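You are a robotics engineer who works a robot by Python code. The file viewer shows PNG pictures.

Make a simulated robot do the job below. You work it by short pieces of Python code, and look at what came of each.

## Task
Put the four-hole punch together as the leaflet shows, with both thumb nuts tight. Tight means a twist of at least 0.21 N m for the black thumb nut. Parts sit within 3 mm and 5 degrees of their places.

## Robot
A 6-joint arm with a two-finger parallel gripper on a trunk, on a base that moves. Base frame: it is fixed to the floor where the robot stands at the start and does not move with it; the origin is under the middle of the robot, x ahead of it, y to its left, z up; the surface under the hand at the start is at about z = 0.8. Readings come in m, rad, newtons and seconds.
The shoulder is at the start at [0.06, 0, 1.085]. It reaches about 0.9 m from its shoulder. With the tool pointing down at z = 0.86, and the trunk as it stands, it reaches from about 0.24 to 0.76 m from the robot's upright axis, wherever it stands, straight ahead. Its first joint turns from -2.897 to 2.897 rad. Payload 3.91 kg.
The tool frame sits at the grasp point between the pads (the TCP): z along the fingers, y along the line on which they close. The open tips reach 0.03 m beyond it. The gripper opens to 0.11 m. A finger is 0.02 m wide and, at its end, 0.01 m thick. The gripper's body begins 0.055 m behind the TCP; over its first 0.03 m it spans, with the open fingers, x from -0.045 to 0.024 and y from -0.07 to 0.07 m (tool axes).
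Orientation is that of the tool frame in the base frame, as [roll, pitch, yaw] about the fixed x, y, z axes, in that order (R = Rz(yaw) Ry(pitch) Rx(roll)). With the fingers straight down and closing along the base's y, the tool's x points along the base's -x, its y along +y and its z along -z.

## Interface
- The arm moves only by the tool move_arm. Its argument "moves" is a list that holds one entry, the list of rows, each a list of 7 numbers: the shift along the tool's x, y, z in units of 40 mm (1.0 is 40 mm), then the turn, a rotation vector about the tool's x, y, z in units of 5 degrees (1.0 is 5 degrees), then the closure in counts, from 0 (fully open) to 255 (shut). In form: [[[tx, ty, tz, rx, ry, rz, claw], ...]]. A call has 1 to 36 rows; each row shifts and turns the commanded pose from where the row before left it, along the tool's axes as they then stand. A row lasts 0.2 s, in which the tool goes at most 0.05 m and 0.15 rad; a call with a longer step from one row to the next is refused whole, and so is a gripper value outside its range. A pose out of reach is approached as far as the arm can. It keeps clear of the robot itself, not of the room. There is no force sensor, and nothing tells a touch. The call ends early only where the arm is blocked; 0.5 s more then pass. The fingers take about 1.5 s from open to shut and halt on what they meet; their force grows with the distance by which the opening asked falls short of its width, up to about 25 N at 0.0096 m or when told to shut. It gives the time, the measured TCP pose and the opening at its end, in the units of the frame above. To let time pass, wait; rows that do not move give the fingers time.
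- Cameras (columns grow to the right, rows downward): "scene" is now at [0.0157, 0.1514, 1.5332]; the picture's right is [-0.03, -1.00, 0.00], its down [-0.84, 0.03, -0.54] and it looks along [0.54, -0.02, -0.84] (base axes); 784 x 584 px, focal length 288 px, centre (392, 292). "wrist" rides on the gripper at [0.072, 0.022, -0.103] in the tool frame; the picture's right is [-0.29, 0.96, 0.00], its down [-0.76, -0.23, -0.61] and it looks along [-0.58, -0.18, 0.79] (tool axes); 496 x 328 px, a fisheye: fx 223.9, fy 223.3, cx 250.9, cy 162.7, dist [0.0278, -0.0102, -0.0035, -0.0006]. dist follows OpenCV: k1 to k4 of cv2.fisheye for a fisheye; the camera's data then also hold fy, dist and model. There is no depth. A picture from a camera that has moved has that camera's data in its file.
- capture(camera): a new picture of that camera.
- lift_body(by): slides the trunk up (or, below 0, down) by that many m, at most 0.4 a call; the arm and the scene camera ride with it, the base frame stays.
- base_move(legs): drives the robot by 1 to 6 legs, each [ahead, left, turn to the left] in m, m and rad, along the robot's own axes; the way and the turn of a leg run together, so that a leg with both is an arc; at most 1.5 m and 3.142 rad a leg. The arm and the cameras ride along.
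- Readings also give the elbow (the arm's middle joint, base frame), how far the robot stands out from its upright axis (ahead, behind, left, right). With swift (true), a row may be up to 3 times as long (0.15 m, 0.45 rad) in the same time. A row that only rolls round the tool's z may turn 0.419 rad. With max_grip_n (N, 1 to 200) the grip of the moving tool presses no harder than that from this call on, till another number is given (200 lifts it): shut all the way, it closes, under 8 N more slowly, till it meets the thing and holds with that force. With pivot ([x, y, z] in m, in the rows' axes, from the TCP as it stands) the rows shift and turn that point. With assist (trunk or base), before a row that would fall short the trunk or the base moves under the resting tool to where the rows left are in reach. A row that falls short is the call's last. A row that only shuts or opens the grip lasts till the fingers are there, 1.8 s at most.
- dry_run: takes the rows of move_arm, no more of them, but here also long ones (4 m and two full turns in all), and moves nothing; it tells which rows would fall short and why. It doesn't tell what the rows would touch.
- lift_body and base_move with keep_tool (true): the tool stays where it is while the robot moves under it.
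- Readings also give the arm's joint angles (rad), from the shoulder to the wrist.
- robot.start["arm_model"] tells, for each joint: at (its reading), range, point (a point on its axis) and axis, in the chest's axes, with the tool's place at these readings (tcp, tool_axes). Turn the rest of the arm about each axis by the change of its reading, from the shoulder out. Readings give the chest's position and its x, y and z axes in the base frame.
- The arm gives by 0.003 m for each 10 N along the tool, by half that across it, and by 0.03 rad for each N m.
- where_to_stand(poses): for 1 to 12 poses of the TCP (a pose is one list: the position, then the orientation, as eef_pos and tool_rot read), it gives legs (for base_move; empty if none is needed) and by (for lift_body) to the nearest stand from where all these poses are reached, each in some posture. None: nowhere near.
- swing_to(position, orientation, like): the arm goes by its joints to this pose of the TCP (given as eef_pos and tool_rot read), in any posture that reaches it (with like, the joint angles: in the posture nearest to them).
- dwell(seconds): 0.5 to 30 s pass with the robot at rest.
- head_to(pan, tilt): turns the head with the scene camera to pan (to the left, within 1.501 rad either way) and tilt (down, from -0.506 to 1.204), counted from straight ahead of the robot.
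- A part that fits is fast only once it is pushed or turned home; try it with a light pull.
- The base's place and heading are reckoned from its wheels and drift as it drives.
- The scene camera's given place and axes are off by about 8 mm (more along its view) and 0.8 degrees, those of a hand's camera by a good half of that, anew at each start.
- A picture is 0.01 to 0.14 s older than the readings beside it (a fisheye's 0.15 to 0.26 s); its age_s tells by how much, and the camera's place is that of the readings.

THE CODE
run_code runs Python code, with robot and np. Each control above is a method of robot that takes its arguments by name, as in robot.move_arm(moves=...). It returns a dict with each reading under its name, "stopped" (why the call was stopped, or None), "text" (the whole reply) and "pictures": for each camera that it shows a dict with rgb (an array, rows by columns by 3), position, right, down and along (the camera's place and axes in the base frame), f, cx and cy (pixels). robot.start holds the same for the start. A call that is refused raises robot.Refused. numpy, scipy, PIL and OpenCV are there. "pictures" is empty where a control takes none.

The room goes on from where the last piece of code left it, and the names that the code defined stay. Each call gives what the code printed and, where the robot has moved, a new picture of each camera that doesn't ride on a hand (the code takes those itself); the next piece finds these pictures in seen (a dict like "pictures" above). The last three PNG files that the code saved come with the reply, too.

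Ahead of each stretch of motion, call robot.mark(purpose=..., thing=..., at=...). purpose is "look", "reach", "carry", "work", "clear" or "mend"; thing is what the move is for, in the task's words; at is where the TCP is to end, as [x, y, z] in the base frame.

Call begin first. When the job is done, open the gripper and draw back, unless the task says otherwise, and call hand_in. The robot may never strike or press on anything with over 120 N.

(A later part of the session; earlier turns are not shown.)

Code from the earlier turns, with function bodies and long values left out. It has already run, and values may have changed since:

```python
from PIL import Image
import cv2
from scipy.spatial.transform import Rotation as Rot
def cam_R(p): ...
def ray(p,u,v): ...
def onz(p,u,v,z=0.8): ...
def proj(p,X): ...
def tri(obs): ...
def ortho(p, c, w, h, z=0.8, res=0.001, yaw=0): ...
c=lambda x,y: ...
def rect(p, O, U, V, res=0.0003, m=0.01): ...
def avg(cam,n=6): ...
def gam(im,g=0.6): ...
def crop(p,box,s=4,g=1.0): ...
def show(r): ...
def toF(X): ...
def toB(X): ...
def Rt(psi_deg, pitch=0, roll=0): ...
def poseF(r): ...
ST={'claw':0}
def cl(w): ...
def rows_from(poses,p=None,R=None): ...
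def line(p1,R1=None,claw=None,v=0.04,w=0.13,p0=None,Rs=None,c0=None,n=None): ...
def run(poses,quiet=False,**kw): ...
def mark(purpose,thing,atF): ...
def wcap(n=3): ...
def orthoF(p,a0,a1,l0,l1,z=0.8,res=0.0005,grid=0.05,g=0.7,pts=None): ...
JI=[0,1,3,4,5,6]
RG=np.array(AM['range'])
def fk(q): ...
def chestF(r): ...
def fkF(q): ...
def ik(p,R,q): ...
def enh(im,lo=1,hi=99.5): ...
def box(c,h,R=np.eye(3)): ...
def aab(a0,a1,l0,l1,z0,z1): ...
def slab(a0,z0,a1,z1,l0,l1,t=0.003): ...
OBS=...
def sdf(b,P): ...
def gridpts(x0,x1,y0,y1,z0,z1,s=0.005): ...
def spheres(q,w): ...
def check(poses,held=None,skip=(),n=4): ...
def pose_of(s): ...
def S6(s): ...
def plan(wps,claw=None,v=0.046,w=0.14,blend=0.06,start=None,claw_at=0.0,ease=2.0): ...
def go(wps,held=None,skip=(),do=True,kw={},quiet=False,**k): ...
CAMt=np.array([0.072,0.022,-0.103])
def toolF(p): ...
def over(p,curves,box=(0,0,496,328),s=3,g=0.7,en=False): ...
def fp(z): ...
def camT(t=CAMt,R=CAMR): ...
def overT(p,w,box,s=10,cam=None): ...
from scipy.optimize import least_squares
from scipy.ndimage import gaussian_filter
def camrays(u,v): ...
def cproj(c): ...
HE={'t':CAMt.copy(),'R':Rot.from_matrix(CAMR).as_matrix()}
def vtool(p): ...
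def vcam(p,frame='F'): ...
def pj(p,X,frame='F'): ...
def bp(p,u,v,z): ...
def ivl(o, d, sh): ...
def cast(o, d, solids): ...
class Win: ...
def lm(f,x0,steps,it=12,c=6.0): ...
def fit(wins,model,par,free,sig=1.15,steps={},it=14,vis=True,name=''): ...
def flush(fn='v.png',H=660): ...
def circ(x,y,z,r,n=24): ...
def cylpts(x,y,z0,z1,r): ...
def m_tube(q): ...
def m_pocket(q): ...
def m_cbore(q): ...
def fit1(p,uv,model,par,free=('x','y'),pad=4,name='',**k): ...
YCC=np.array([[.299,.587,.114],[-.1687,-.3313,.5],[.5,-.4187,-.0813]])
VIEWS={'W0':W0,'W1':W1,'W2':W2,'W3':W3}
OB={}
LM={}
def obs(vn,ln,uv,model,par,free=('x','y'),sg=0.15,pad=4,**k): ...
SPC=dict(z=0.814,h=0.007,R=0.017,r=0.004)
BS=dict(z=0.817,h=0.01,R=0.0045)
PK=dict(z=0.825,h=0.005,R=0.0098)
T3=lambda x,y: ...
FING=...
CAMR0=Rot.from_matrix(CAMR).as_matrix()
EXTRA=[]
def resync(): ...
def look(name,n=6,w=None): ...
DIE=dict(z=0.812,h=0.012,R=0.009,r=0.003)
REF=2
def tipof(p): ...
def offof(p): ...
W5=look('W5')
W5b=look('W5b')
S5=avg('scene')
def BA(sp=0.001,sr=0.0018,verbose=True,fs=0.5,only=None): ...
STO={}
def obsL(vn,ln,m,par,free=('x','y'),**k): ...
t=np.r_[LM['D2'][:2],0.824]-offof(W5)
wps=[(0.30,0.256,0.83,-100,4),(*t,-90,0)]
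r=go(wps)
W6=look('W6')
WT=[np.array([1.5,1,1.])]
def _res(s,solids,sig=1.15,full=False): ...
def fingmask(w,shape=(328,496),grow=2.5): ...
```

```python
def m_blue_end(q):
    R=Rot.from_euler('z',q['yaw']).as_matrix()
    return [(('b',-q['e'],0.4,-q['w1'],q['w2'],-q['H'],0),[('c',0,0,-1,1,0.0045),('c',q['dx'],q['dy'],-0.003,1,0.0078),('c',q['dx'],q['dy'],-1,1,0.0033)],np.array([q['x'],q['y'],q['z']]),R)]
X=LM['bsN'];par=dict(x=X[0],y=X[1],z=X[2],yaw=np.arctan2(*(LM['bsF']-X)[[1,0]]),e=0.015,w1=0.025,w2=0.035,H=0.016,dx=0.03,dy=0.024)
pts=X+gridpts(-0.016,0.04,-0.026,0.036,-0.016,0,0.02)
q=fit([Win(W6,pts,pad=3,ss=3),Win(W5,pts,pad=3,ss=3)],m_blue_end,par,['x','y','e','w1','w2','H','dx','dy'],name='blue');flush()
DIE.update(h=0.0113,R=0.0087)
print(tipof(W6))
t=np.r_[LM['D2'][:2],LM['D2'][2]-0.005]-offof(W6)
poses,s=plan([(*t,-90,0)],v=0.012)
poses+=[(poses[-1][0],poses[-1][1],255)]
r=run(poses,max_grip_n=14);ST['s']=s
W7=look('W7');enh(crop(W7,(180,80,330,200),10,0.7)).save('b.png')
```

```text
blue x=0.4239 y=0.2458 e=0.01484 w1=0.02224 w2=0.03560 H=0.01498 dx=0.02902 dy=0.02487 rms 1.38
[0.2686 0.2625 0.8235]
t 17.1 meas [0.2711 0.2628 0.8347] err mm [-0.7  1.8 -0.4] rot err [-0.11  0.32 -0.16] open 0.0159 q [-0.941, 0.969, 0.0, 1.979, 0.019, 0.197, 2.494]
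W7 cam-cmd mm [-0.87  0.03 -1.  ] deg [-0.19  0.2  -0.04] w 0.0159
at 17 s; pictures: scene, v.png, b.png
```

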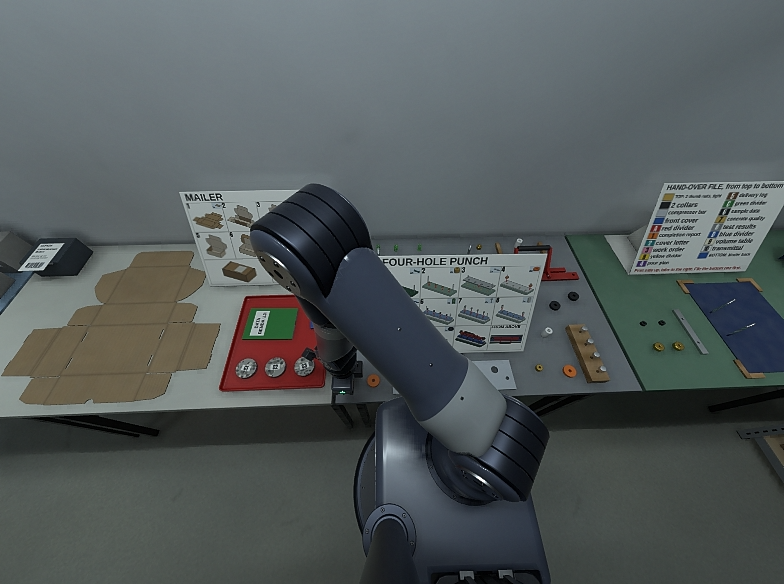

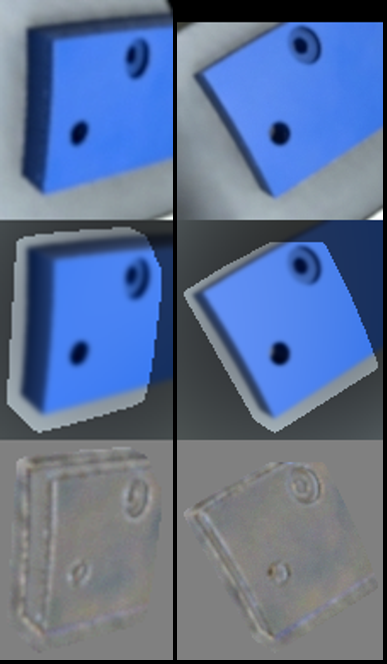

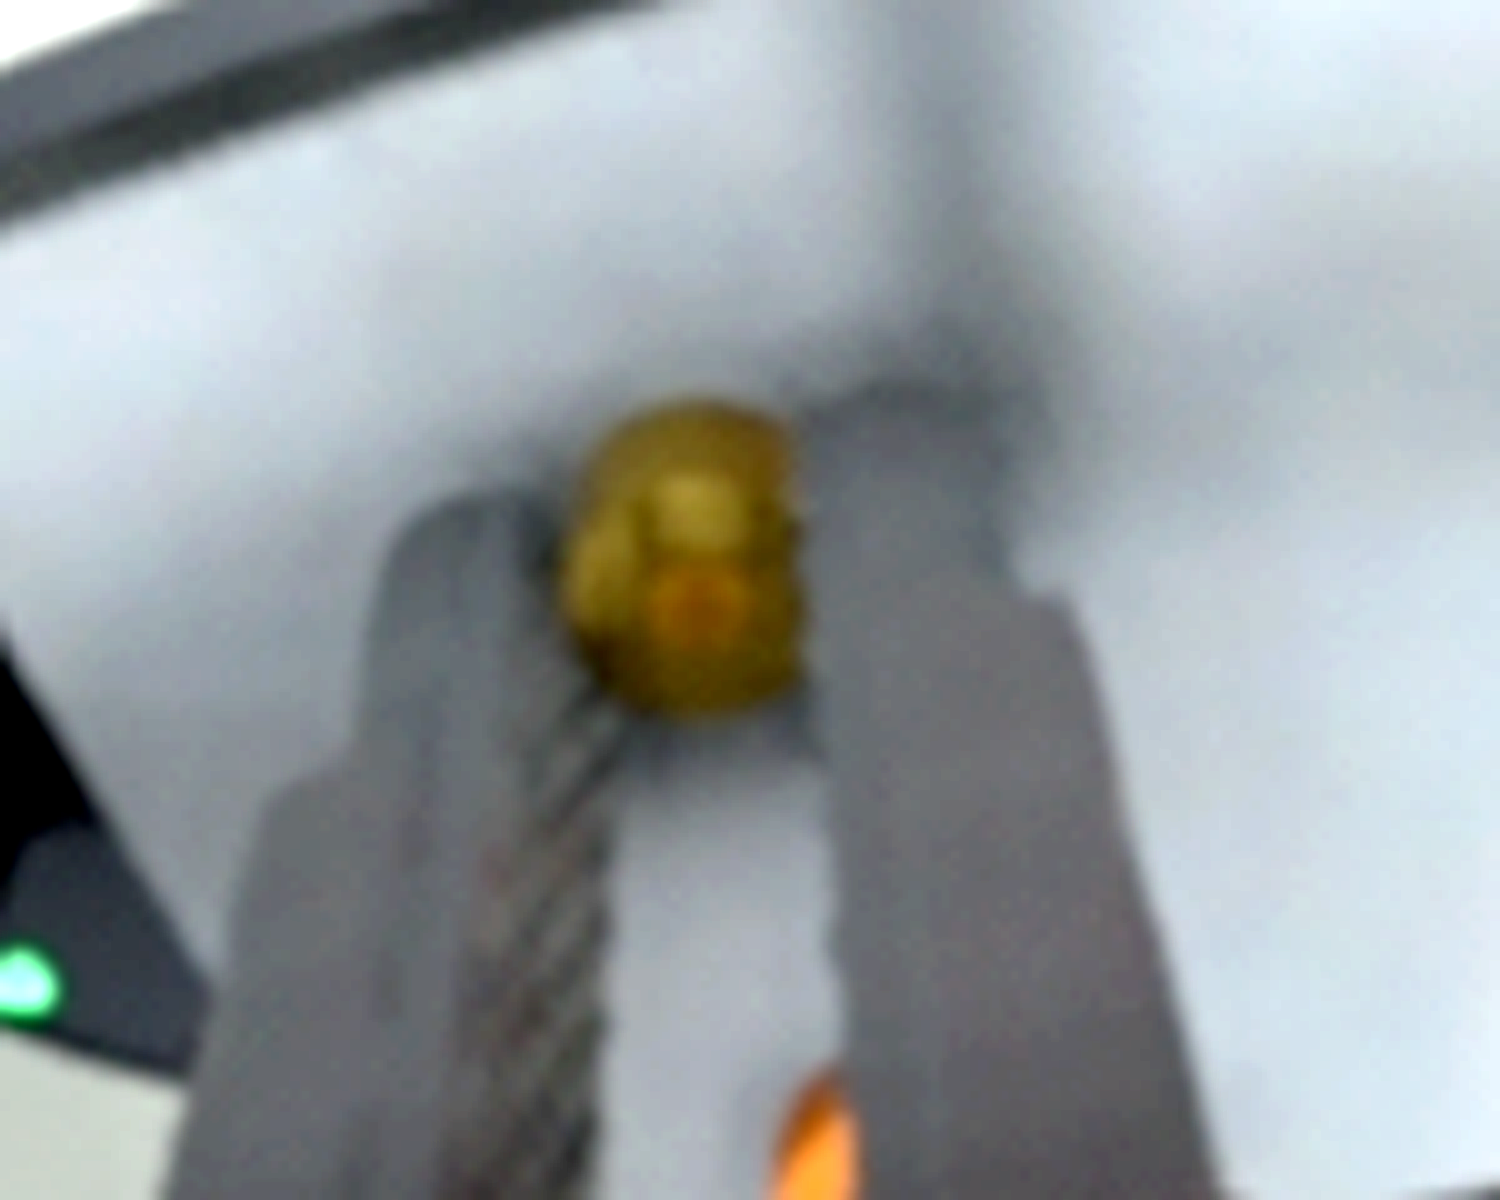

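```python
OBS['leaflet']=slab(0.349,0.80,0.504,1.062,-0.251,0.179);OBS['rack']=aab(0.25,0.43,-0.46,-0.385,0.8,0.885)
OBS['studL']=aab(0.657,0.667,0.174,0.184,0.81,0.925);OBS['studR']=aab(0.670,0.680,-0.127,-0.117,0.81,0.925)
q=obsL('W7','D1b',m_tube,DIE,sg=0.25)
q=obsL('W7','bsN',m_pocket,dict(BS,h=0.015),sg=0.3)
qd=fit1(W7,None,m_tube,dict(DIE,x=LM['D2'][0],y=LM['D2'][1],z=LM['D2'][2]),('x','y'),name='held')
OB[('W7','D2g')]=(*pj(W7,[qd['x'],qd['y'],qd['z']]),0.25);LM['D2g']=LM['D2'].copy()
EXTRA.append(lambda L:np.r_[(L['D2g']-L['D2'])[1:]/0.0003,(L['bsN'][2]-0.015-L['D2'][2]+0.0113)/0.0007])
BA(only=('D1b','D2','D2g','S1','bsN','P1','P2','ph2'))
P,R=vtool(W7);HELD=R.T@(LM['D2g']-P);print('die top centre in tool',HELD)
flush()
mark('carry','brass die',(0.640,0.069,0.85))
wps=[(0.275,0.265,0.90,-90,0),(0.45,0.275,0.97,-75,0),(0.60,0.25,0.98,-45,0),(0.635,0.085,0.97,-5,0),(0.640,0.069,0.865,0,0)]
go(wps,do=False)
```

```text
W7 D1b x=0.3555 y=0.2067 rms 3.36
W7 bsN x=0.4218 y=0.2463 rms 1.19
held x=0.2705 y=0.2609 rms 1.86
cost 51.0 dt mm [-1.76 -0.2   7.67] +- [0.47 0.43 0.44] dr deg [-0.164 -0.036 -0.034] +- [0.121 0.148 0.149] hx 0.0089 stands {0: array([-0.0025, -0.0012, -0.0023]), 1: array([-0.0018, -0.0014,  0.0016])}
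big: {}
W3 [ 0.27 -0.13 -0.07] [-0.039 -0.017  0.05 ] 
W4 [-0.9   0.53  2.23] [ 0.056 -0.041 -0.034] ('tip-cmd', array([ 1.77, -0.15,  0.26]), array([-0.07,  0.19, -0.02]))
W5 [-0.21  0.05 -0.01] [-0.004  0.003  0.095] ('tip-cmd', array([ 1.66, -1.3 ,  0.4 ]), array([-0.07,  0.18,  0.01]))
W6 [ 0.64 -0.46 -0.5 ] [-0.153  0.143 -0.052] ('tip-cmd', array([ 0.01,  0.34, -1.02]), array([-0.  ,  0.14,  0.03]))
W7 [0.72 0.04 0.32] [ 0.126 -0.065  0.022] ('tip-cmd', array([-0.22,  0.04, -0.68]), array([-0.07,  0.13, -0.01]))
D1b [0.3564 0.2063 0.8093] [0.7 1.  1.1] 2
D2 [0.2718 0.2614 0.8094] [0.6 0.6 1. ] 4
D2g [0.2713 0.2611 0.8095] [0.7 0.7 1. ] 1
P1 [0.6357 0.1488 0.8163] [0.9 1.2 1.2] 2
P2 [0.6393 0.0688 0.8161] [1.  1.2 1.2] 2
S1 [0.2744 0.1948 0.8053] [0.7 0.8 1. ] 4
bsN [0.4239 0.2455 0.8134] [0.7 0.7 1. ] 7
ph2 [0.2928 0.0136 0.8029] [1.2 0.8 1.2] 2
die top centre in tool [ 0.0001 -0.0002  0.0249]
rows 18 ik err 0.0000 limit margin [1.92 0.94 0.65 2.86 0.9  0.49] |  body/leaflet 7@8, cam/leaflet 26@15, body/studL 43@17, fing/tray 48@0
at 17 s; pictures: v.png
```

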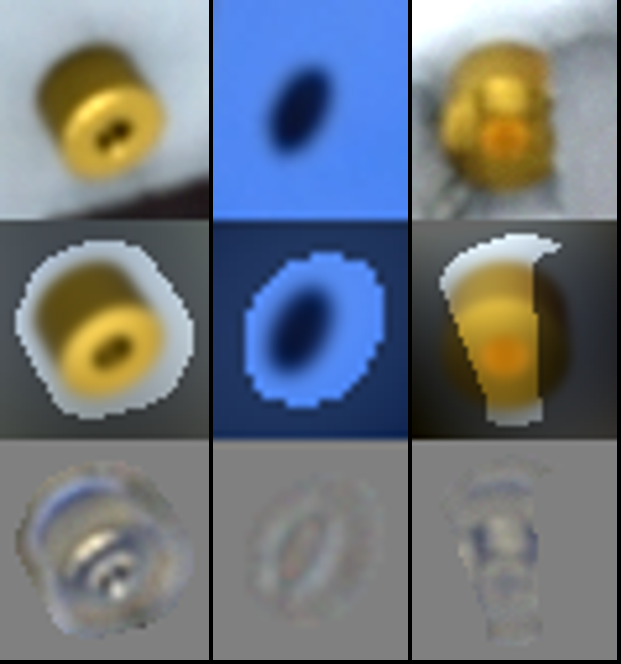

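```python
def safe(wps,minc=0.015,held=None,skip=(),kw={},**k):
    poses,s=plan(wps,**k)
    q=np.array(ST['r']['joint angles']);worst={};emax=0;lim=9
    for i,(p,R,cw) in enumerate(poses):
        q,e=ik(p,R,q);emax=max(emax,e);lim=min(lim,np.minimum(q-RG[:,0],RG[:,1]-q)[JI].min())
        sp,P,Q=spheres(q,max(0.11*(1-cw/255),ST['r']['opening'] if cw>250 else 0))
        if held is not None: sp['held']=(P+held@Q.T,0.0)
        for kk,(X,rad) in sp.items():
            for o,b in OBS.items():
                if o in skip or (kk,o) in skip: continue
                d=sdf(b,X).min()-rad
                if d<worst.get((kk,o),(9,))[0]: worst[(kk,o)]=(d,i)
    ws=sorted(worst.items(),key=lambda x:x[1][0])
    print('rows',len(poses),'ik %.4f lim %.2f'%(emax,lim),', '.join('%s/%s %.0f@%d'%(k_[0],k_[1],v[0]*1000,v[1]) for k_,v in ws[:4]))
    if ws[0][1][0]<minc or emax>0.001 or lim<0.03: raise RuntimeError('path not clear; nothing moved')
    r=run(poses,**kw);ST['s']=s
    if r['stopped']: raise RuntimeError('stopped')
    return r
wps=[(0.275,0.265,0.90,-90,0),(0.45,0.28,0.96,-90,0),(0.62,0.27,0.975,-80,0),(0.648,0.08,0.97,-35,0),(0.640,0.069,0.865,-10,0)]
r=safe(wps)
W8=look('W8',10);enh(crop(W8,(0,0,496,260),3.2,0.8)).save('b.png')
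```

```text
rows 20 ik 0.0000 lim 0.49 body/leaflet 39@9, body/studL 44@19, cam/leaflet 45@17, fing/studL 48@12
t 21.6 meas [0.6422 0.0693 0.8929] err mm [ 2.2  0.3 -2.1] rot err [ 0.08  0.28 -0.28] open 0.0159 q [-0.117, 1.124, 0.0, 1.114, 0.002, 0.906, 0.293]
W8 cam-cmd mm [ 2.25  0.02 -1.88] deg [ 0.18 -0.03 -0.19] w 0.0159
at 22 s; pictures: scene, b.png
```

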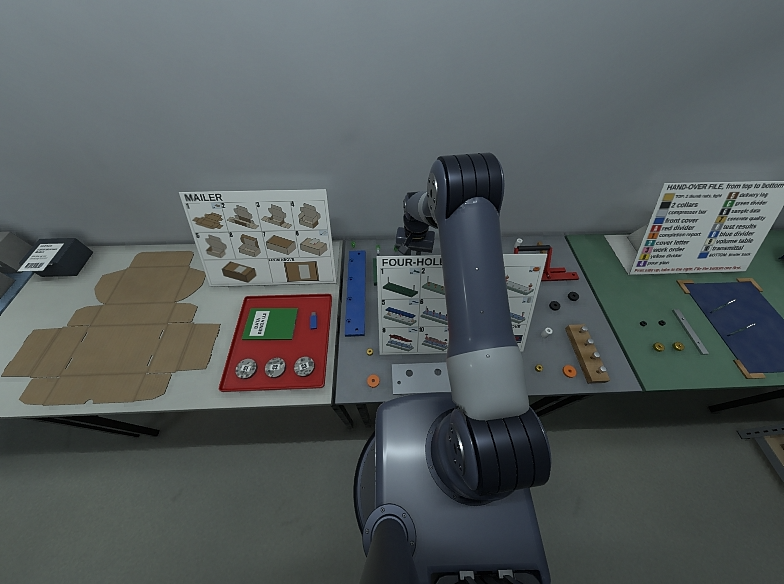

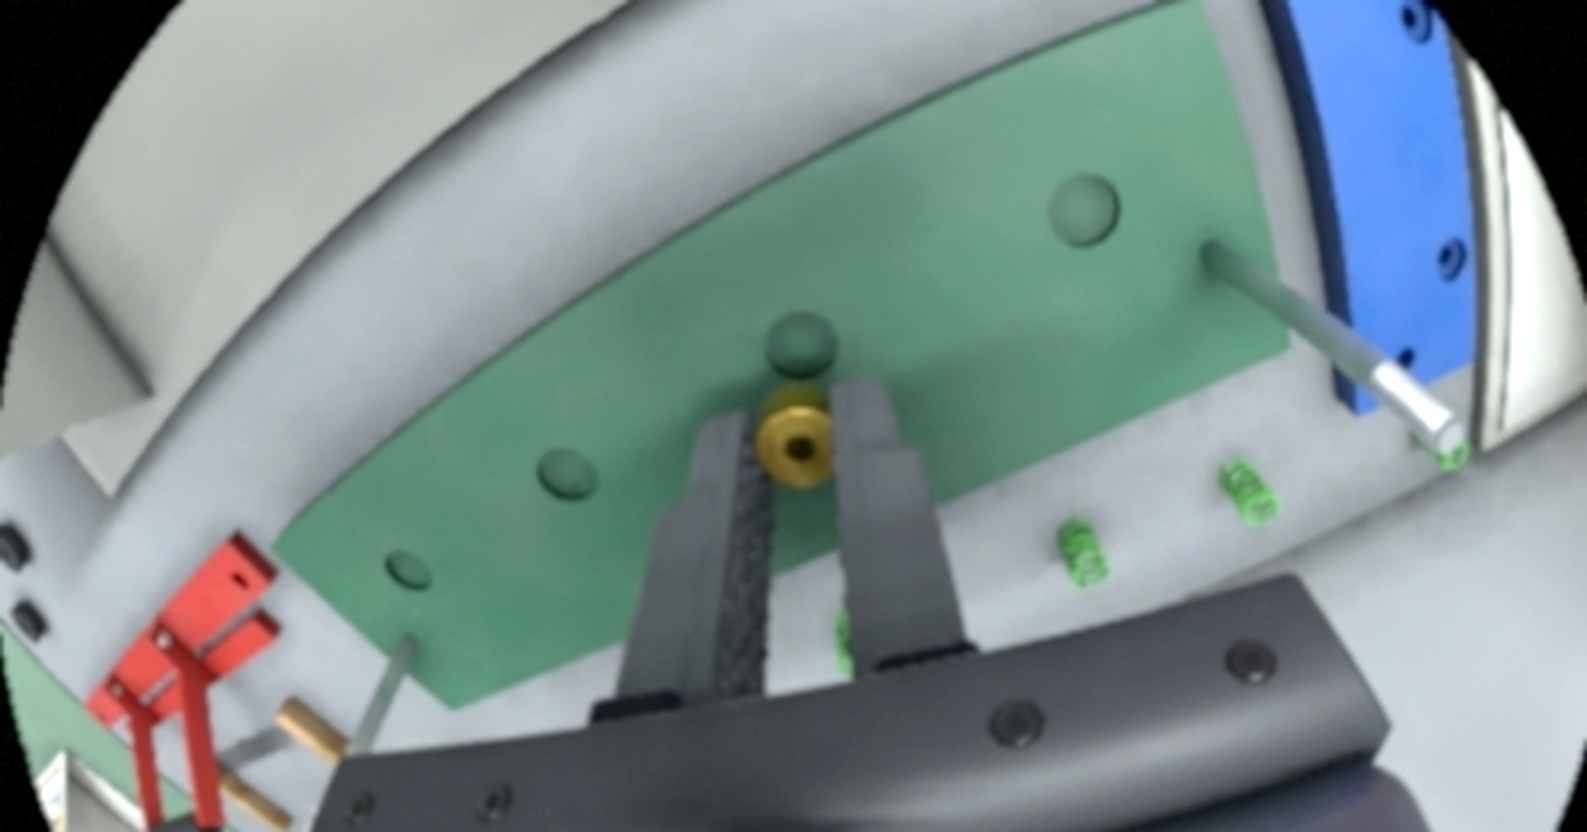

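```python
T32=lambda x,y:(x/3.2-0.34,y/3.2-0.34)
PK.update(h=0.003,R=0.0095,z=0.8162)
for ln,uv in (('P1',(1084,209)),('P2',(801,345)),('P3',(567,474)),('P4',(408,569))):
    q=obs('W8',ln,T32(*uv),m_pocket,PK,('x','y','R','h'),pad=3 if ln!='P2' else 1)
def fit_held(p,par,free,model=m_tube,pad=3,name='held',pts=None,**k):
    pts=cylpts(par['x'],par['y'],par['z'],par['z']+par['h'],par['R']) if pts is None else pts
    def mod(q):
        Rr=Rot.from_euler('y',-q.get('lean',0),degrees=True).as_matrix()@Rot.from_euler('x',q.get('roll',0),degrees=True).as_matrix()@np.diag([-1,1,-1.])
        return [(a,b,np.array([q['x'],q['y'],q['z']]),Rr) for a,b,_,_ in model(dict(q,x=0,y=0,z=0))]
    return fit([Win(p,pts,frame='T',pad=pad)],mod,par,list(free),name=name,steps=dict(lean=0.5,roll=0.5),**k)
qh=fit_held(W8,dict(DIE,x=0,y=0,z=0.0249),('x','y','R','r','h'))
qh=fit_held(W8,dict(DIE,x=0,y=0,z=0.0249),('x','y'))
flush()
BA(only=('P1','P2','P3','P4','bsN','D2'))
```

```text
W8 P1 x=0.6394 y=0.1493 R=0.00955 h=0.00254 rms 0.85
W8 P2 x=0.6435 y=0.06857 R=0.00986 h=0.00459 rms 1.03
W8 P3 x=0.6461 y=-0.01111 R=0.00952 h=0.00285 rms 0.82
W8 P4 x=0.6493 y=-0.09057 R=0.00922 h=0.00152 rms 0.63
held x=-0.00020 y=-0.00001 R=0.00922 r=0.00298 h=0.01199 rms 2.55
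held x=0.00004 y=0.00001 rms 3.00
cost 59.0 dt mm [-1.46 -0.2   7.59] +- [0.44 0.39 0.44] dr deg [-0.147 -0.1   -0.102] +- [0.11  0.142 0.121] hx 0.0090 stands {0: array([-0.0015, -0.0015, -0.0016]), 1: array([-0.001 , -0.0015,  0.0023])}
big: {}
W4 [-0.39  0.51  2.31] [ 0.058 -0.051 -0.03 ] ('tip-cmd', array([ 2.29, -0.17,  0.34]), array([-0.06,  0.18, -0.02]))
W5 [ 0.29 -0.02  0.01] [-0.    -0.007  0.098] ('tip-cmd', array([ 2.16, -1.37,  0.42]), array([-0.07,  0.17,  0.01]))
W6 [ 0.95 -0.54 -0.49] [-0.143  0.13  -0.054] ('tip-cmd', array([ 0.32,  0.26, -1.01]), array([0.01, 0.13, 0.03]))
W7 [ 1.02 -0.03  0.3 ] [ 0.144 -0.081  0.014] ('tip-cmd', array([ 0.08, -0.03, -0.7 ]), array([-0.05,  0.12, -0.02]))
W8 [-2.31  0.27 -0.55] [-0.076  0.039  0.026] ('tip-cmd', array([-0.06,  0.34, -2.43]), array([ 0.11,  0.01, -0.16]))
D2 [0.2721 0.2612 0.8092] [0.6 0.6 1. ] 4
P1 [0.6364 0.1492 0.8169] [0.8 0.7 0.9] 3
P2 [0.6406 0.0691 0.8166] [0.8 0.8 0.9] 3
P3 [ 0.6438 -0.0108  0.8161] [0.9 0.8 0.9] 2
P4 [ 0.6473 -0.0907  0.8158] [1.  0.8 0.9] 2
bsN [0.4246 0.2456 0.8133] [0.6 0.6 0.9] 7
at 22 s; pictures: v.png
```

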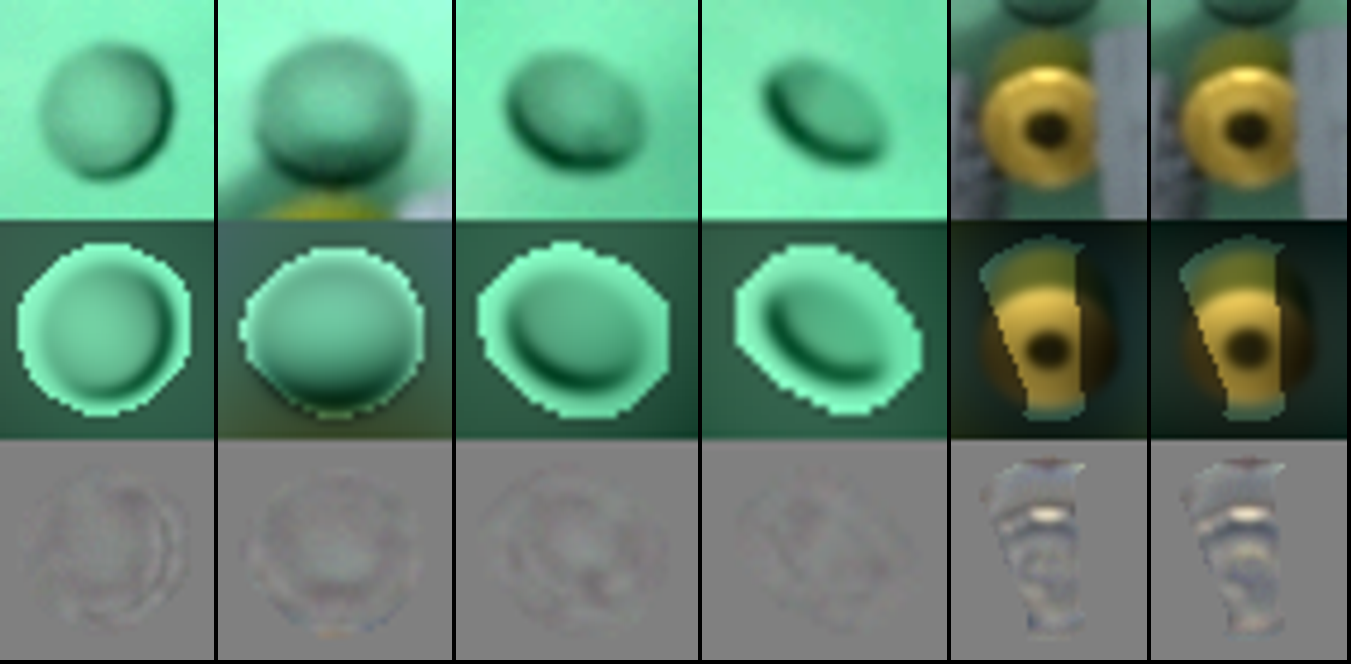

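```python
DIE.update(R=0.009,h=0.012,r=0.003);PK.update(R=0.0095,h=0.003)
EXTRA.append(lambda L:np.r_[L['P1']+L['P3']-2*L['P2'],L['P2']+L['P4']-2*L['P3']]/0.0001)
for vn,lns in (('W8',('P1','P2','P3','P4')),('W2',('P1','P2','P3','P4')),('W3',('P1','P2'))):
    for ln in lns: q=obsL(vn,ln,m_pocket,PK,pad=3 if (vn,ln)!=('W8','P2') else 1,sg=0.15 if (vn,ln)!=('W8','P2') else 0.4,vis=False)
BA(only=('P1','P2','P3','P4','bsN','D2'))
HELD=np.array([0,0,0.0249])
t=np.r_[LM['P2'][:2],LM['P2'][2]+0.0069+0.005]-offof(W8)
r=go([(*t,-10,0)],v=0.02)
W9=look('W9',10);enh(crop(W9,(100,20,420,220),5,0.8)).save('b.png')
for ln in ('P1','P3','P4'): q=obsL('W9',ln,m_pocket,PK,pad=3)
flush()
BA(only=('P1','P2','P3','P4'))
P,R=vtool(W9);print('die - pocket mm',(P+R@HELD-LM['P2'])*1000)
```

```text
W8 P1 x=0.6364 y=0.1492 rms 0.85
W8 P2 x=0.6409 y=0.06879 rms 1.12
W8 P3 x=0.6438 y=-0.01084 rms 0.83
W8 P4 x=0.6475 y=-0.09102 rms 0.75
W2 P1 x=0.6364 y=0.1492 rms 0.52
W2 P2 x=0.6407 y=0.06912 rms 0.56
W2 P3 x=0.6435 y=-0.01090 rms 0.51
W2 P4 x=0.6473 y=-0.09071 rms 0.54
W3 P1 x=0.6363 y=0.1494 rms 0.64
W3 P2 x=0.6400 y=0.06932 rms 0.61
cost 60.0 dt mm [-1.54 -0.26  7.57] +- [0.44 0.38 0.44] dr deg [-0.164 -0.07  -0.106] +- [0.107 0.14  0.12 ] hx 0.0090 stands {0: array([-0.0014, -0.0016, -0.0014]), 1: array([-0.0008, -0.0018,  0.0027])}
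big: {('W8', 'P2'): array([ 0.16, -1.02])}
W4 [-0.42  0.53  2.32] [ 0.058 -0.049 -0.026] ('tip-cmd', array([ 2.26, -0.15,  0.35]), array([-0.06,  0.18, -0.01]))
W5 [0.27 0.01 0.01] [ 0.    -0.005  0.101] ('tip-cmd', array([ 2.15, -1.33,  0.43]), array([-0.07,  0.17,  0.02]))
W6 [ 0.94 -0.51 -0.5 ] [-0.141  0.132 -0.052] ('tip-cmd', array([ 0.31,  0.29, -1.02]), array([0.01, 0.13, 0.03]))
W7 [1.01 0.   0.28] [ 0.146 -0.08   0.016] ('tip-cmd', array([ 0.08,  0.01, -0.72]), array([-0.05,  0.12, -0.02]))
W8 [-2.17  0.19 -0.57] [-0.057  0.038  0.018] ('tip-cmd', array([ 0.08,  0.27, -2.45]), array([ 0.13,  0.01, -0.17]))
D2 [0.2721 0.2612 0.8092] [0.6 0.6 1. ] 4
P1 [0.6367 0.1492 0.8167] [0.8 0.7 0.9] 3
P2 [0.6403 0.0692 0.8165] [0.8 0.7 0.9] 3
P3 [ 0.6438 -0.0107  0.8163] [0.9 0.8 0.9] 2
P4 [ 0.6474 -0.0906  0.8161] [1.  0.8 0.9] 2
bsN [0.4246 0.2456 0.8133] [0.6 0.6 0.9] 7
t 23.1 meas [0.641  0.0684 0.862 ] err mm [ 0.8 -0.6  1.2] rot err [ 0.08  0.28 -0.28] open 0.0159 q [-0.117, 1.185, 0.0, 1.103, 0.002, 0.853, 0.295]
W9 cam-cmd mm [ 0.39 -0.03 -1.02] deg [ 0.11  0.01 -0.28] w 0.0159
W9 P1 x=0.6388 y=0.1485 rms 0.95
W9 P3 x=0.6460 y=-0.01111 rms 0.74
W9 P4 x=0.6496 y=-0.09095 rms 0.77
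cost 73.2 dt mm [-1.31 -0.23  7.56] +- [0.44 0.36 0.44] dr deg [-0.152 -0.137 -0.135] +- [0.103 0.14  0.114] hx 0.0090 stands {0: array([-0.0011, -0.0017, -0.0013]), 1: array([-0.0005, -0.0019,  0.0029])}
big: {}
W5 [ 0.56 -0.07  0.02] [ 0.    -0.01   0.099] ('tip-cmd', array([ 2.44, -1.41,  0.44]), array([-0.07,  0.17,  0.01]))
W6 [ 1.16 -0.61 -0.48] [-0.142  0.128 -0.054] ('tip-cmd', array([ 0.53,  0.19, -1.01]), array([0.01, 0.12, 0.03]))
W7 [ 1.23 -0.1   0.3 ] [ 0.145 -0.083  0.014] ('tip-cmd', array([ 0.3, -0.1, -0.7]), array([-0.05,  0.12, -0.02]))
W8 [-1.52  0.11 -0.58] [-0.062  0.017  0.004] ('tip-cmd', array([ 0.73,  0.19, -2.46]), array([ 0.12, -0.01, -0.18]))
W9 [-1.42  0.4  -0.09] [ 0.004 -0.001  0.024] ('tip-cmd', array([-1.03,  0.43, -1.11]), array([ 0.11,  0.01, -0.25]))
P1 [0.6374 0.1491 0.8164] [0.6 0.6 0.8] 4
P2 [0.641  0.0691 0.8163] [0.7 0.6 0.8] 3
P3 [ 0.6447 -0.0109  0.8162] [0.8 0.6 0.8] 3
P4 [ 0.6483 -0.0908  0.8161] [0.9 0.7 0.8] 3
die - pocket mm [-1.8715  0.2751 18.5189]
at 23 s; pictures: scene, b.png, v.png
```

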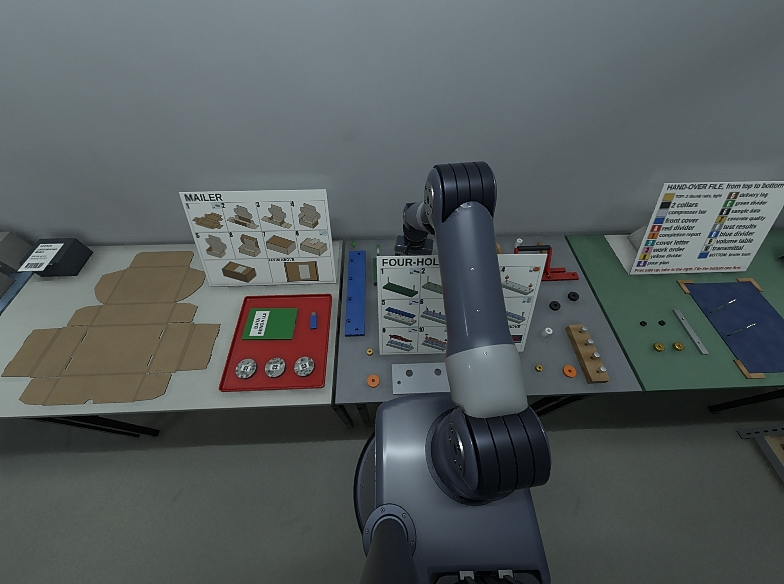

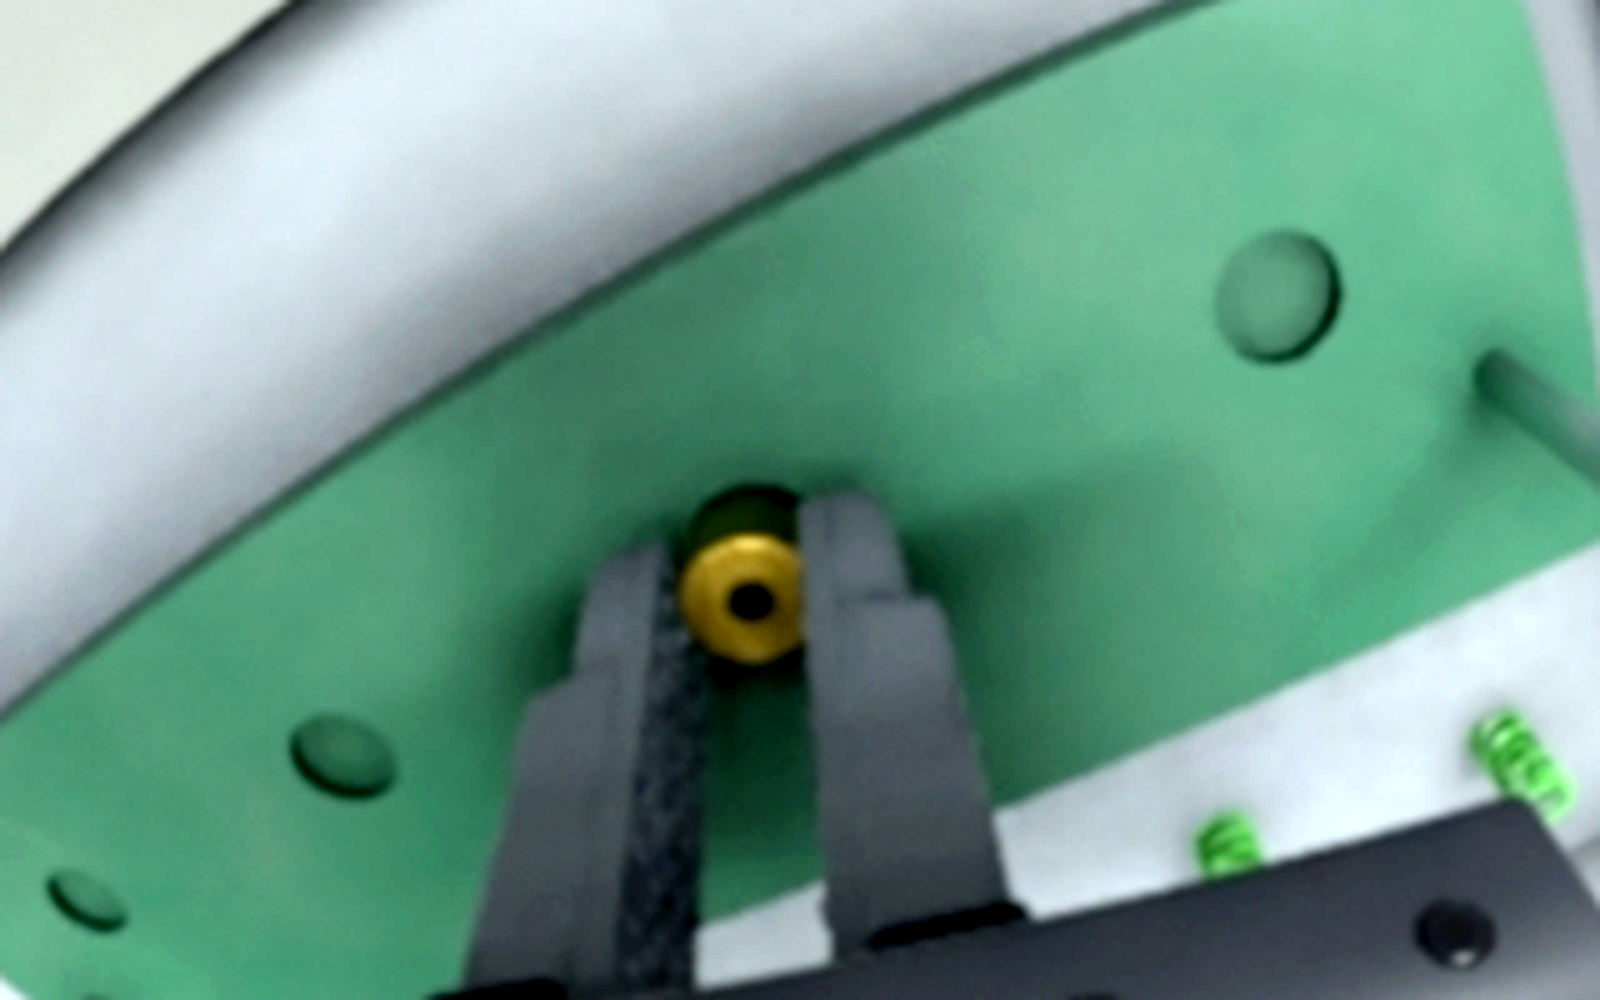

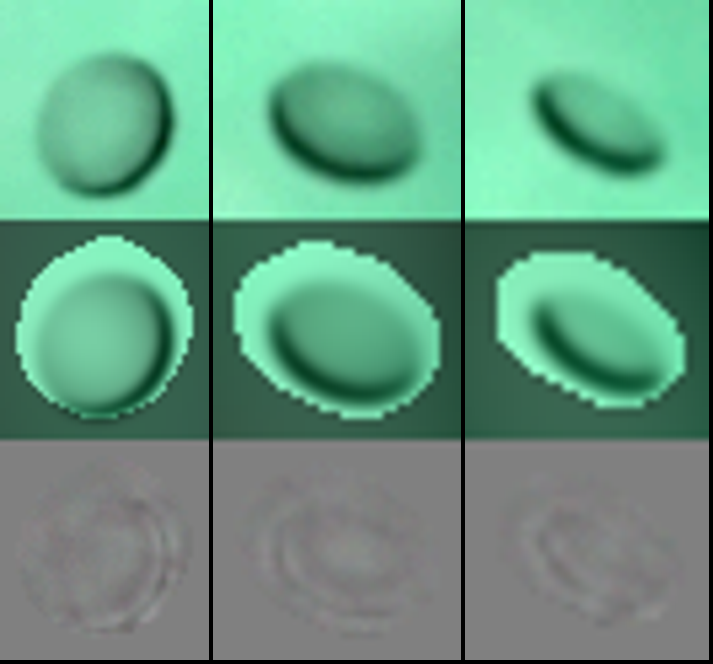

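```python
def nudge(d,v=0.01,dpsi=0,**k):
    s=ST['s'].copy();s[:3]+=d;s[3]+=dpsi; return go([s],v=v,**k)
def pose1(vn,sp=0.0015,sr=0.0015):
    # pose of one view from known landmarks
    p=VIEWS[vn];P,Q=toolF(p);ks=[k for k in OB if k[0]==vn];X=np.array([LM[k[1]] for k in ks]);O=np.array([OB[k] for k in ks])
    def f(x):
        Q2=Rot.from_rotvec(x[3:]).as_matrix()@Q;e=cproj((X-(P+x[:3]+Q2@HE['t']))@(Q2@HE['R']))-O[:,:2]
        return np.r_[(e/O[:,2:]).ravel(),x[:3]/sp,x[3:]/sr]
    s=least_squares(f,np.zeros(6),x_scale=1e-3,loss='soft_l1',f_scale=2);x=s.x
    p['tool']=(P+x[:3],Rot.from_rotvec(x[3:]).as_matrix()@Q);p['V']=x
    print(vn,'pose corr',(x[:3]*1000).round(2),np.degrees(x[3:]).round(2),'res px',np.abs(s.fun[:-6].reshape(-1,2)*O[:,2:]).max(1).round(2),'tip-cmd',(offof(p)*1000).round(2))
r=nudge([0.00187,-0.00027,-0.0045])
W10=look('W10',10)
for ln in ('P1','P3','P4'): q=obsL('W10',ln,m_pocket,PK,pad=4,vis=False)
pose1('W10')
P,R=vtool(W10);print('die - pocket mm',(P+R@HELD-LM['P2'])*1000)
qh=fit_held(W10,dict(DIE,x=0,y=0,z=0.0249),('x','y'));flush()
```

```text
t 24.0 meas [0.6432 0.0687 0.8555] err mm [ 1.1 -0.  -0.8] rot err [ 0.08  0.28 -0.28] open 0.0159 q [-0.115, 1.197, 0.0, 1.093, 0.002, 0.852, 0.293]
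W10 cam-cmd mm [ 0.46 -0.86 -1.51] deg [ 0.08  0.19 -0.39] w 0.0159
W10 P1 x=0.6394 y=0.1485 rms 0.96
W10 P3 x=0.6463 y=-0.01127 rms 0.75
W10 P4 x=0.6498 y=-0.09117 rms 0.83
W10 pose corr [-1.92  0.64  0.17] [-0.02  0.    0.08] res px [0.06 0.06 0.04] tip-cmd [-1.56 -0.19 -1.34]
die - pocket mm [-0.5211 -0.6105 13.7897]
held x=0.00004 y=-0.00001 rms 2.71
at 24 s; pictures: scene, v.png
```

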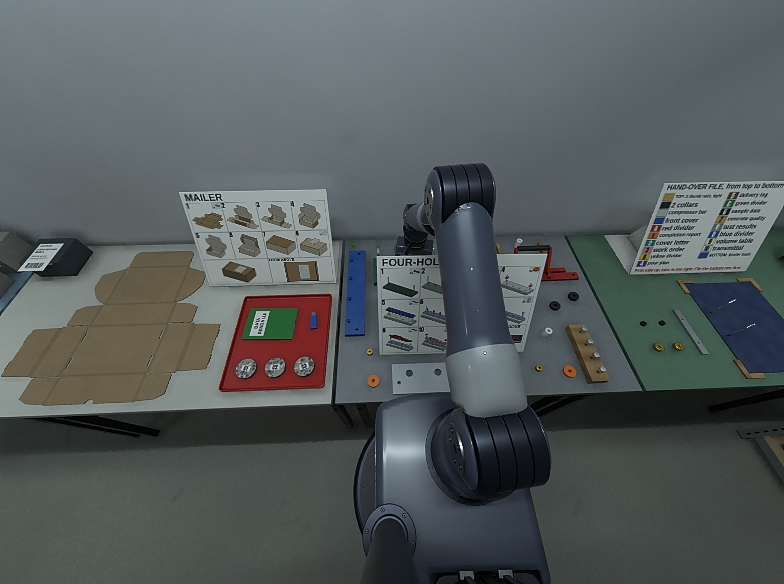

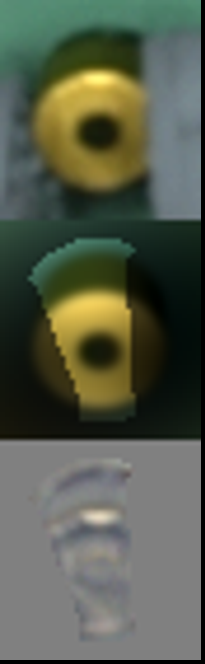

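```python
def insert(dxy,dz,first=0.0005,v=0.003,**k):
    s=ST['s'].copy();s[:2]+=dxy;s[2]-=first;s2=s.copy();s2[2]-=dz-first
    p1,_=plan([s],ease=0);p2,_=plan([s2],start=s,v=v,ease=0)
    r=run(p1+p2,**k);ST['s']=s2;return r
r=insert([0.0005,0.0006],0.0055)
W11=look('W11',10);W11['touch']=True
for ln in ('P1','P3','P4'): q=obsL('W11',ln,m_pocket,PK,pad=4,vis=False)
pose1('W11')
qh=fit_held(W11,dict(DIE,x=0,y=0,z=0.0249),('x','y'));flush()
P,R=vtool(W11);print('die - pocket mm',(P+R@HELD-LM['P2'])*1000)
enh(crop(W11,(200,90,310,180),12,0.8)).save('b.png')
```

```text
t 25.0 meas [0.6443 0.0685 0.855 ] err mm [ 1.7 -0.8  4.2] rot err [ 0.18  0.14 -0.28] open 0.0163 q [-0.117, 1.204, 0.0, 1.084, 0.002, 0.853, 0.293]
W11 cam-cmd mm [ 0.29 -1.44  3.42] deg [ 0.12  0.06 -0.33] w 0.0163
W11 P1 x=0.6381 y=0.1475 rms 0.88
W11 P3 x=0.6451 y=-0.01184 rms 0.78
W11 P4 x=0.6486 y=-0.09136 rms 0.76
W11 pose corr [-0.83  1.48  0.52] [-0.03  0.    0.05] res px [0.04 0.03 0.03] tip-cmd [-0.57  0.09  3.94]
held x=0.00004 y=-0.00002 rms 2.66
die - pocket mm [ 0.9644  0.2655 13.5685]
at 25 s; pictures: scene, v.png, b.png
```

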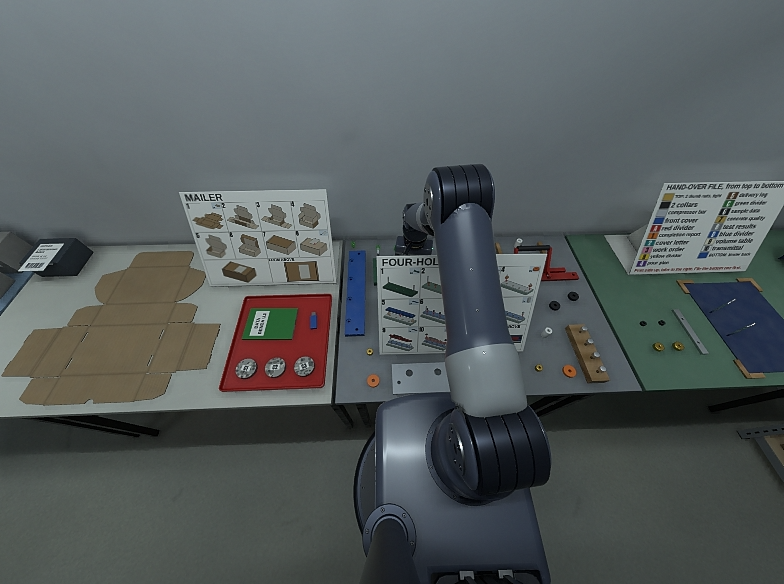

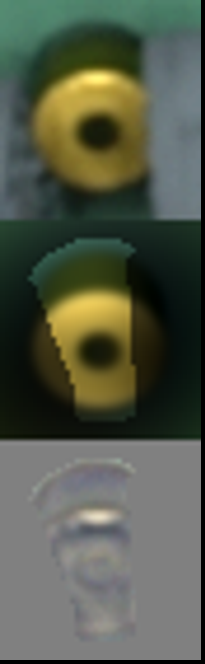

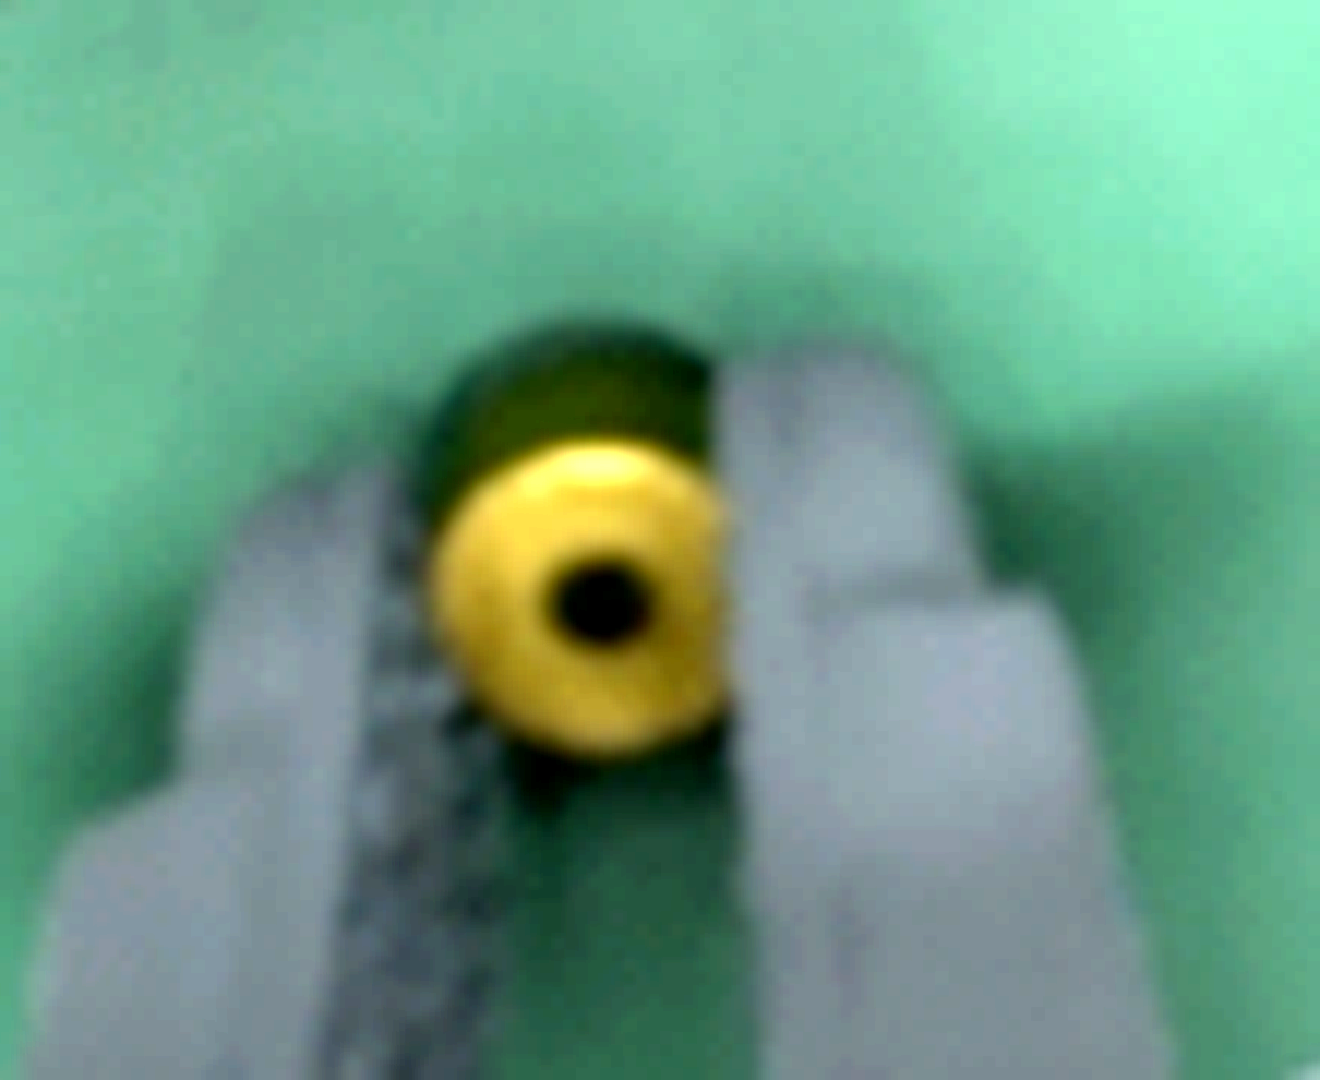

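```python
mark('work','brass die',(0.641,0.069,0.851))
s=ST['s'].copy()
seq=[s+[-0.0004,0,0.004,0,0,0],s+[-0.001,-0.0002,0.004,0,0,0],s+[-0.001,-0.0002,0.003,0,0,0],s+[-0.001,-0.0002,0.0015,0,0,0]]
r=run([(*pose_of(x),255) for x in seq]);ST['s']=seq[-1]
def chk(name,lns,tgt,m=m_pocket,par=None,touch=True):
    p=look(name,8);p['touch']=touch
    for ln in lns: q=obsL(name,ln,m,par or PK,pad=4,vis=False)
    pose1(name);P,R=vtool(p);d=P+R@HELD-LM[tgt];print('held - target mm',(d*1000).round(2));return d
d=chk('W12',('P1','P3','P4'),'P2')
enh(crop(VIEWS['W12'],(200,90,310,180),12,0.8)).save('b.png')
```

```text
t 26.1 meas [0.6425 0.0686 0.8521] err mm [ 0.9 -0.5 -0.2] rot err [ 0.08  0.28 -0.28] open 0.0164 q [-0.117, 1.206, 0.0, 1.091, 0.002, 0.846, 0.295]
W12 cam-cmd mm [ 0.14  0.42 -1.58] deg [ 0.2   0.02 -0.28] w 0.0164
W12 P1 x=0.6378 y=0.1481 rms 1.07
W12 P3 x=0.6448 y=-0.00937 rms 0.80
W12 P4 x=0.6483 y=-0.08787 rms 0.99
W12 pose corr [-1.33  0.34  2.04] [-0.04  0.    0.03] res px [0.03 0.04 0.04] tip-cmd [-1.19  0.84  0.47]
held - target mm [-0.66  0.81 11.59]
at 26 s; pictures: scene, b.png
```

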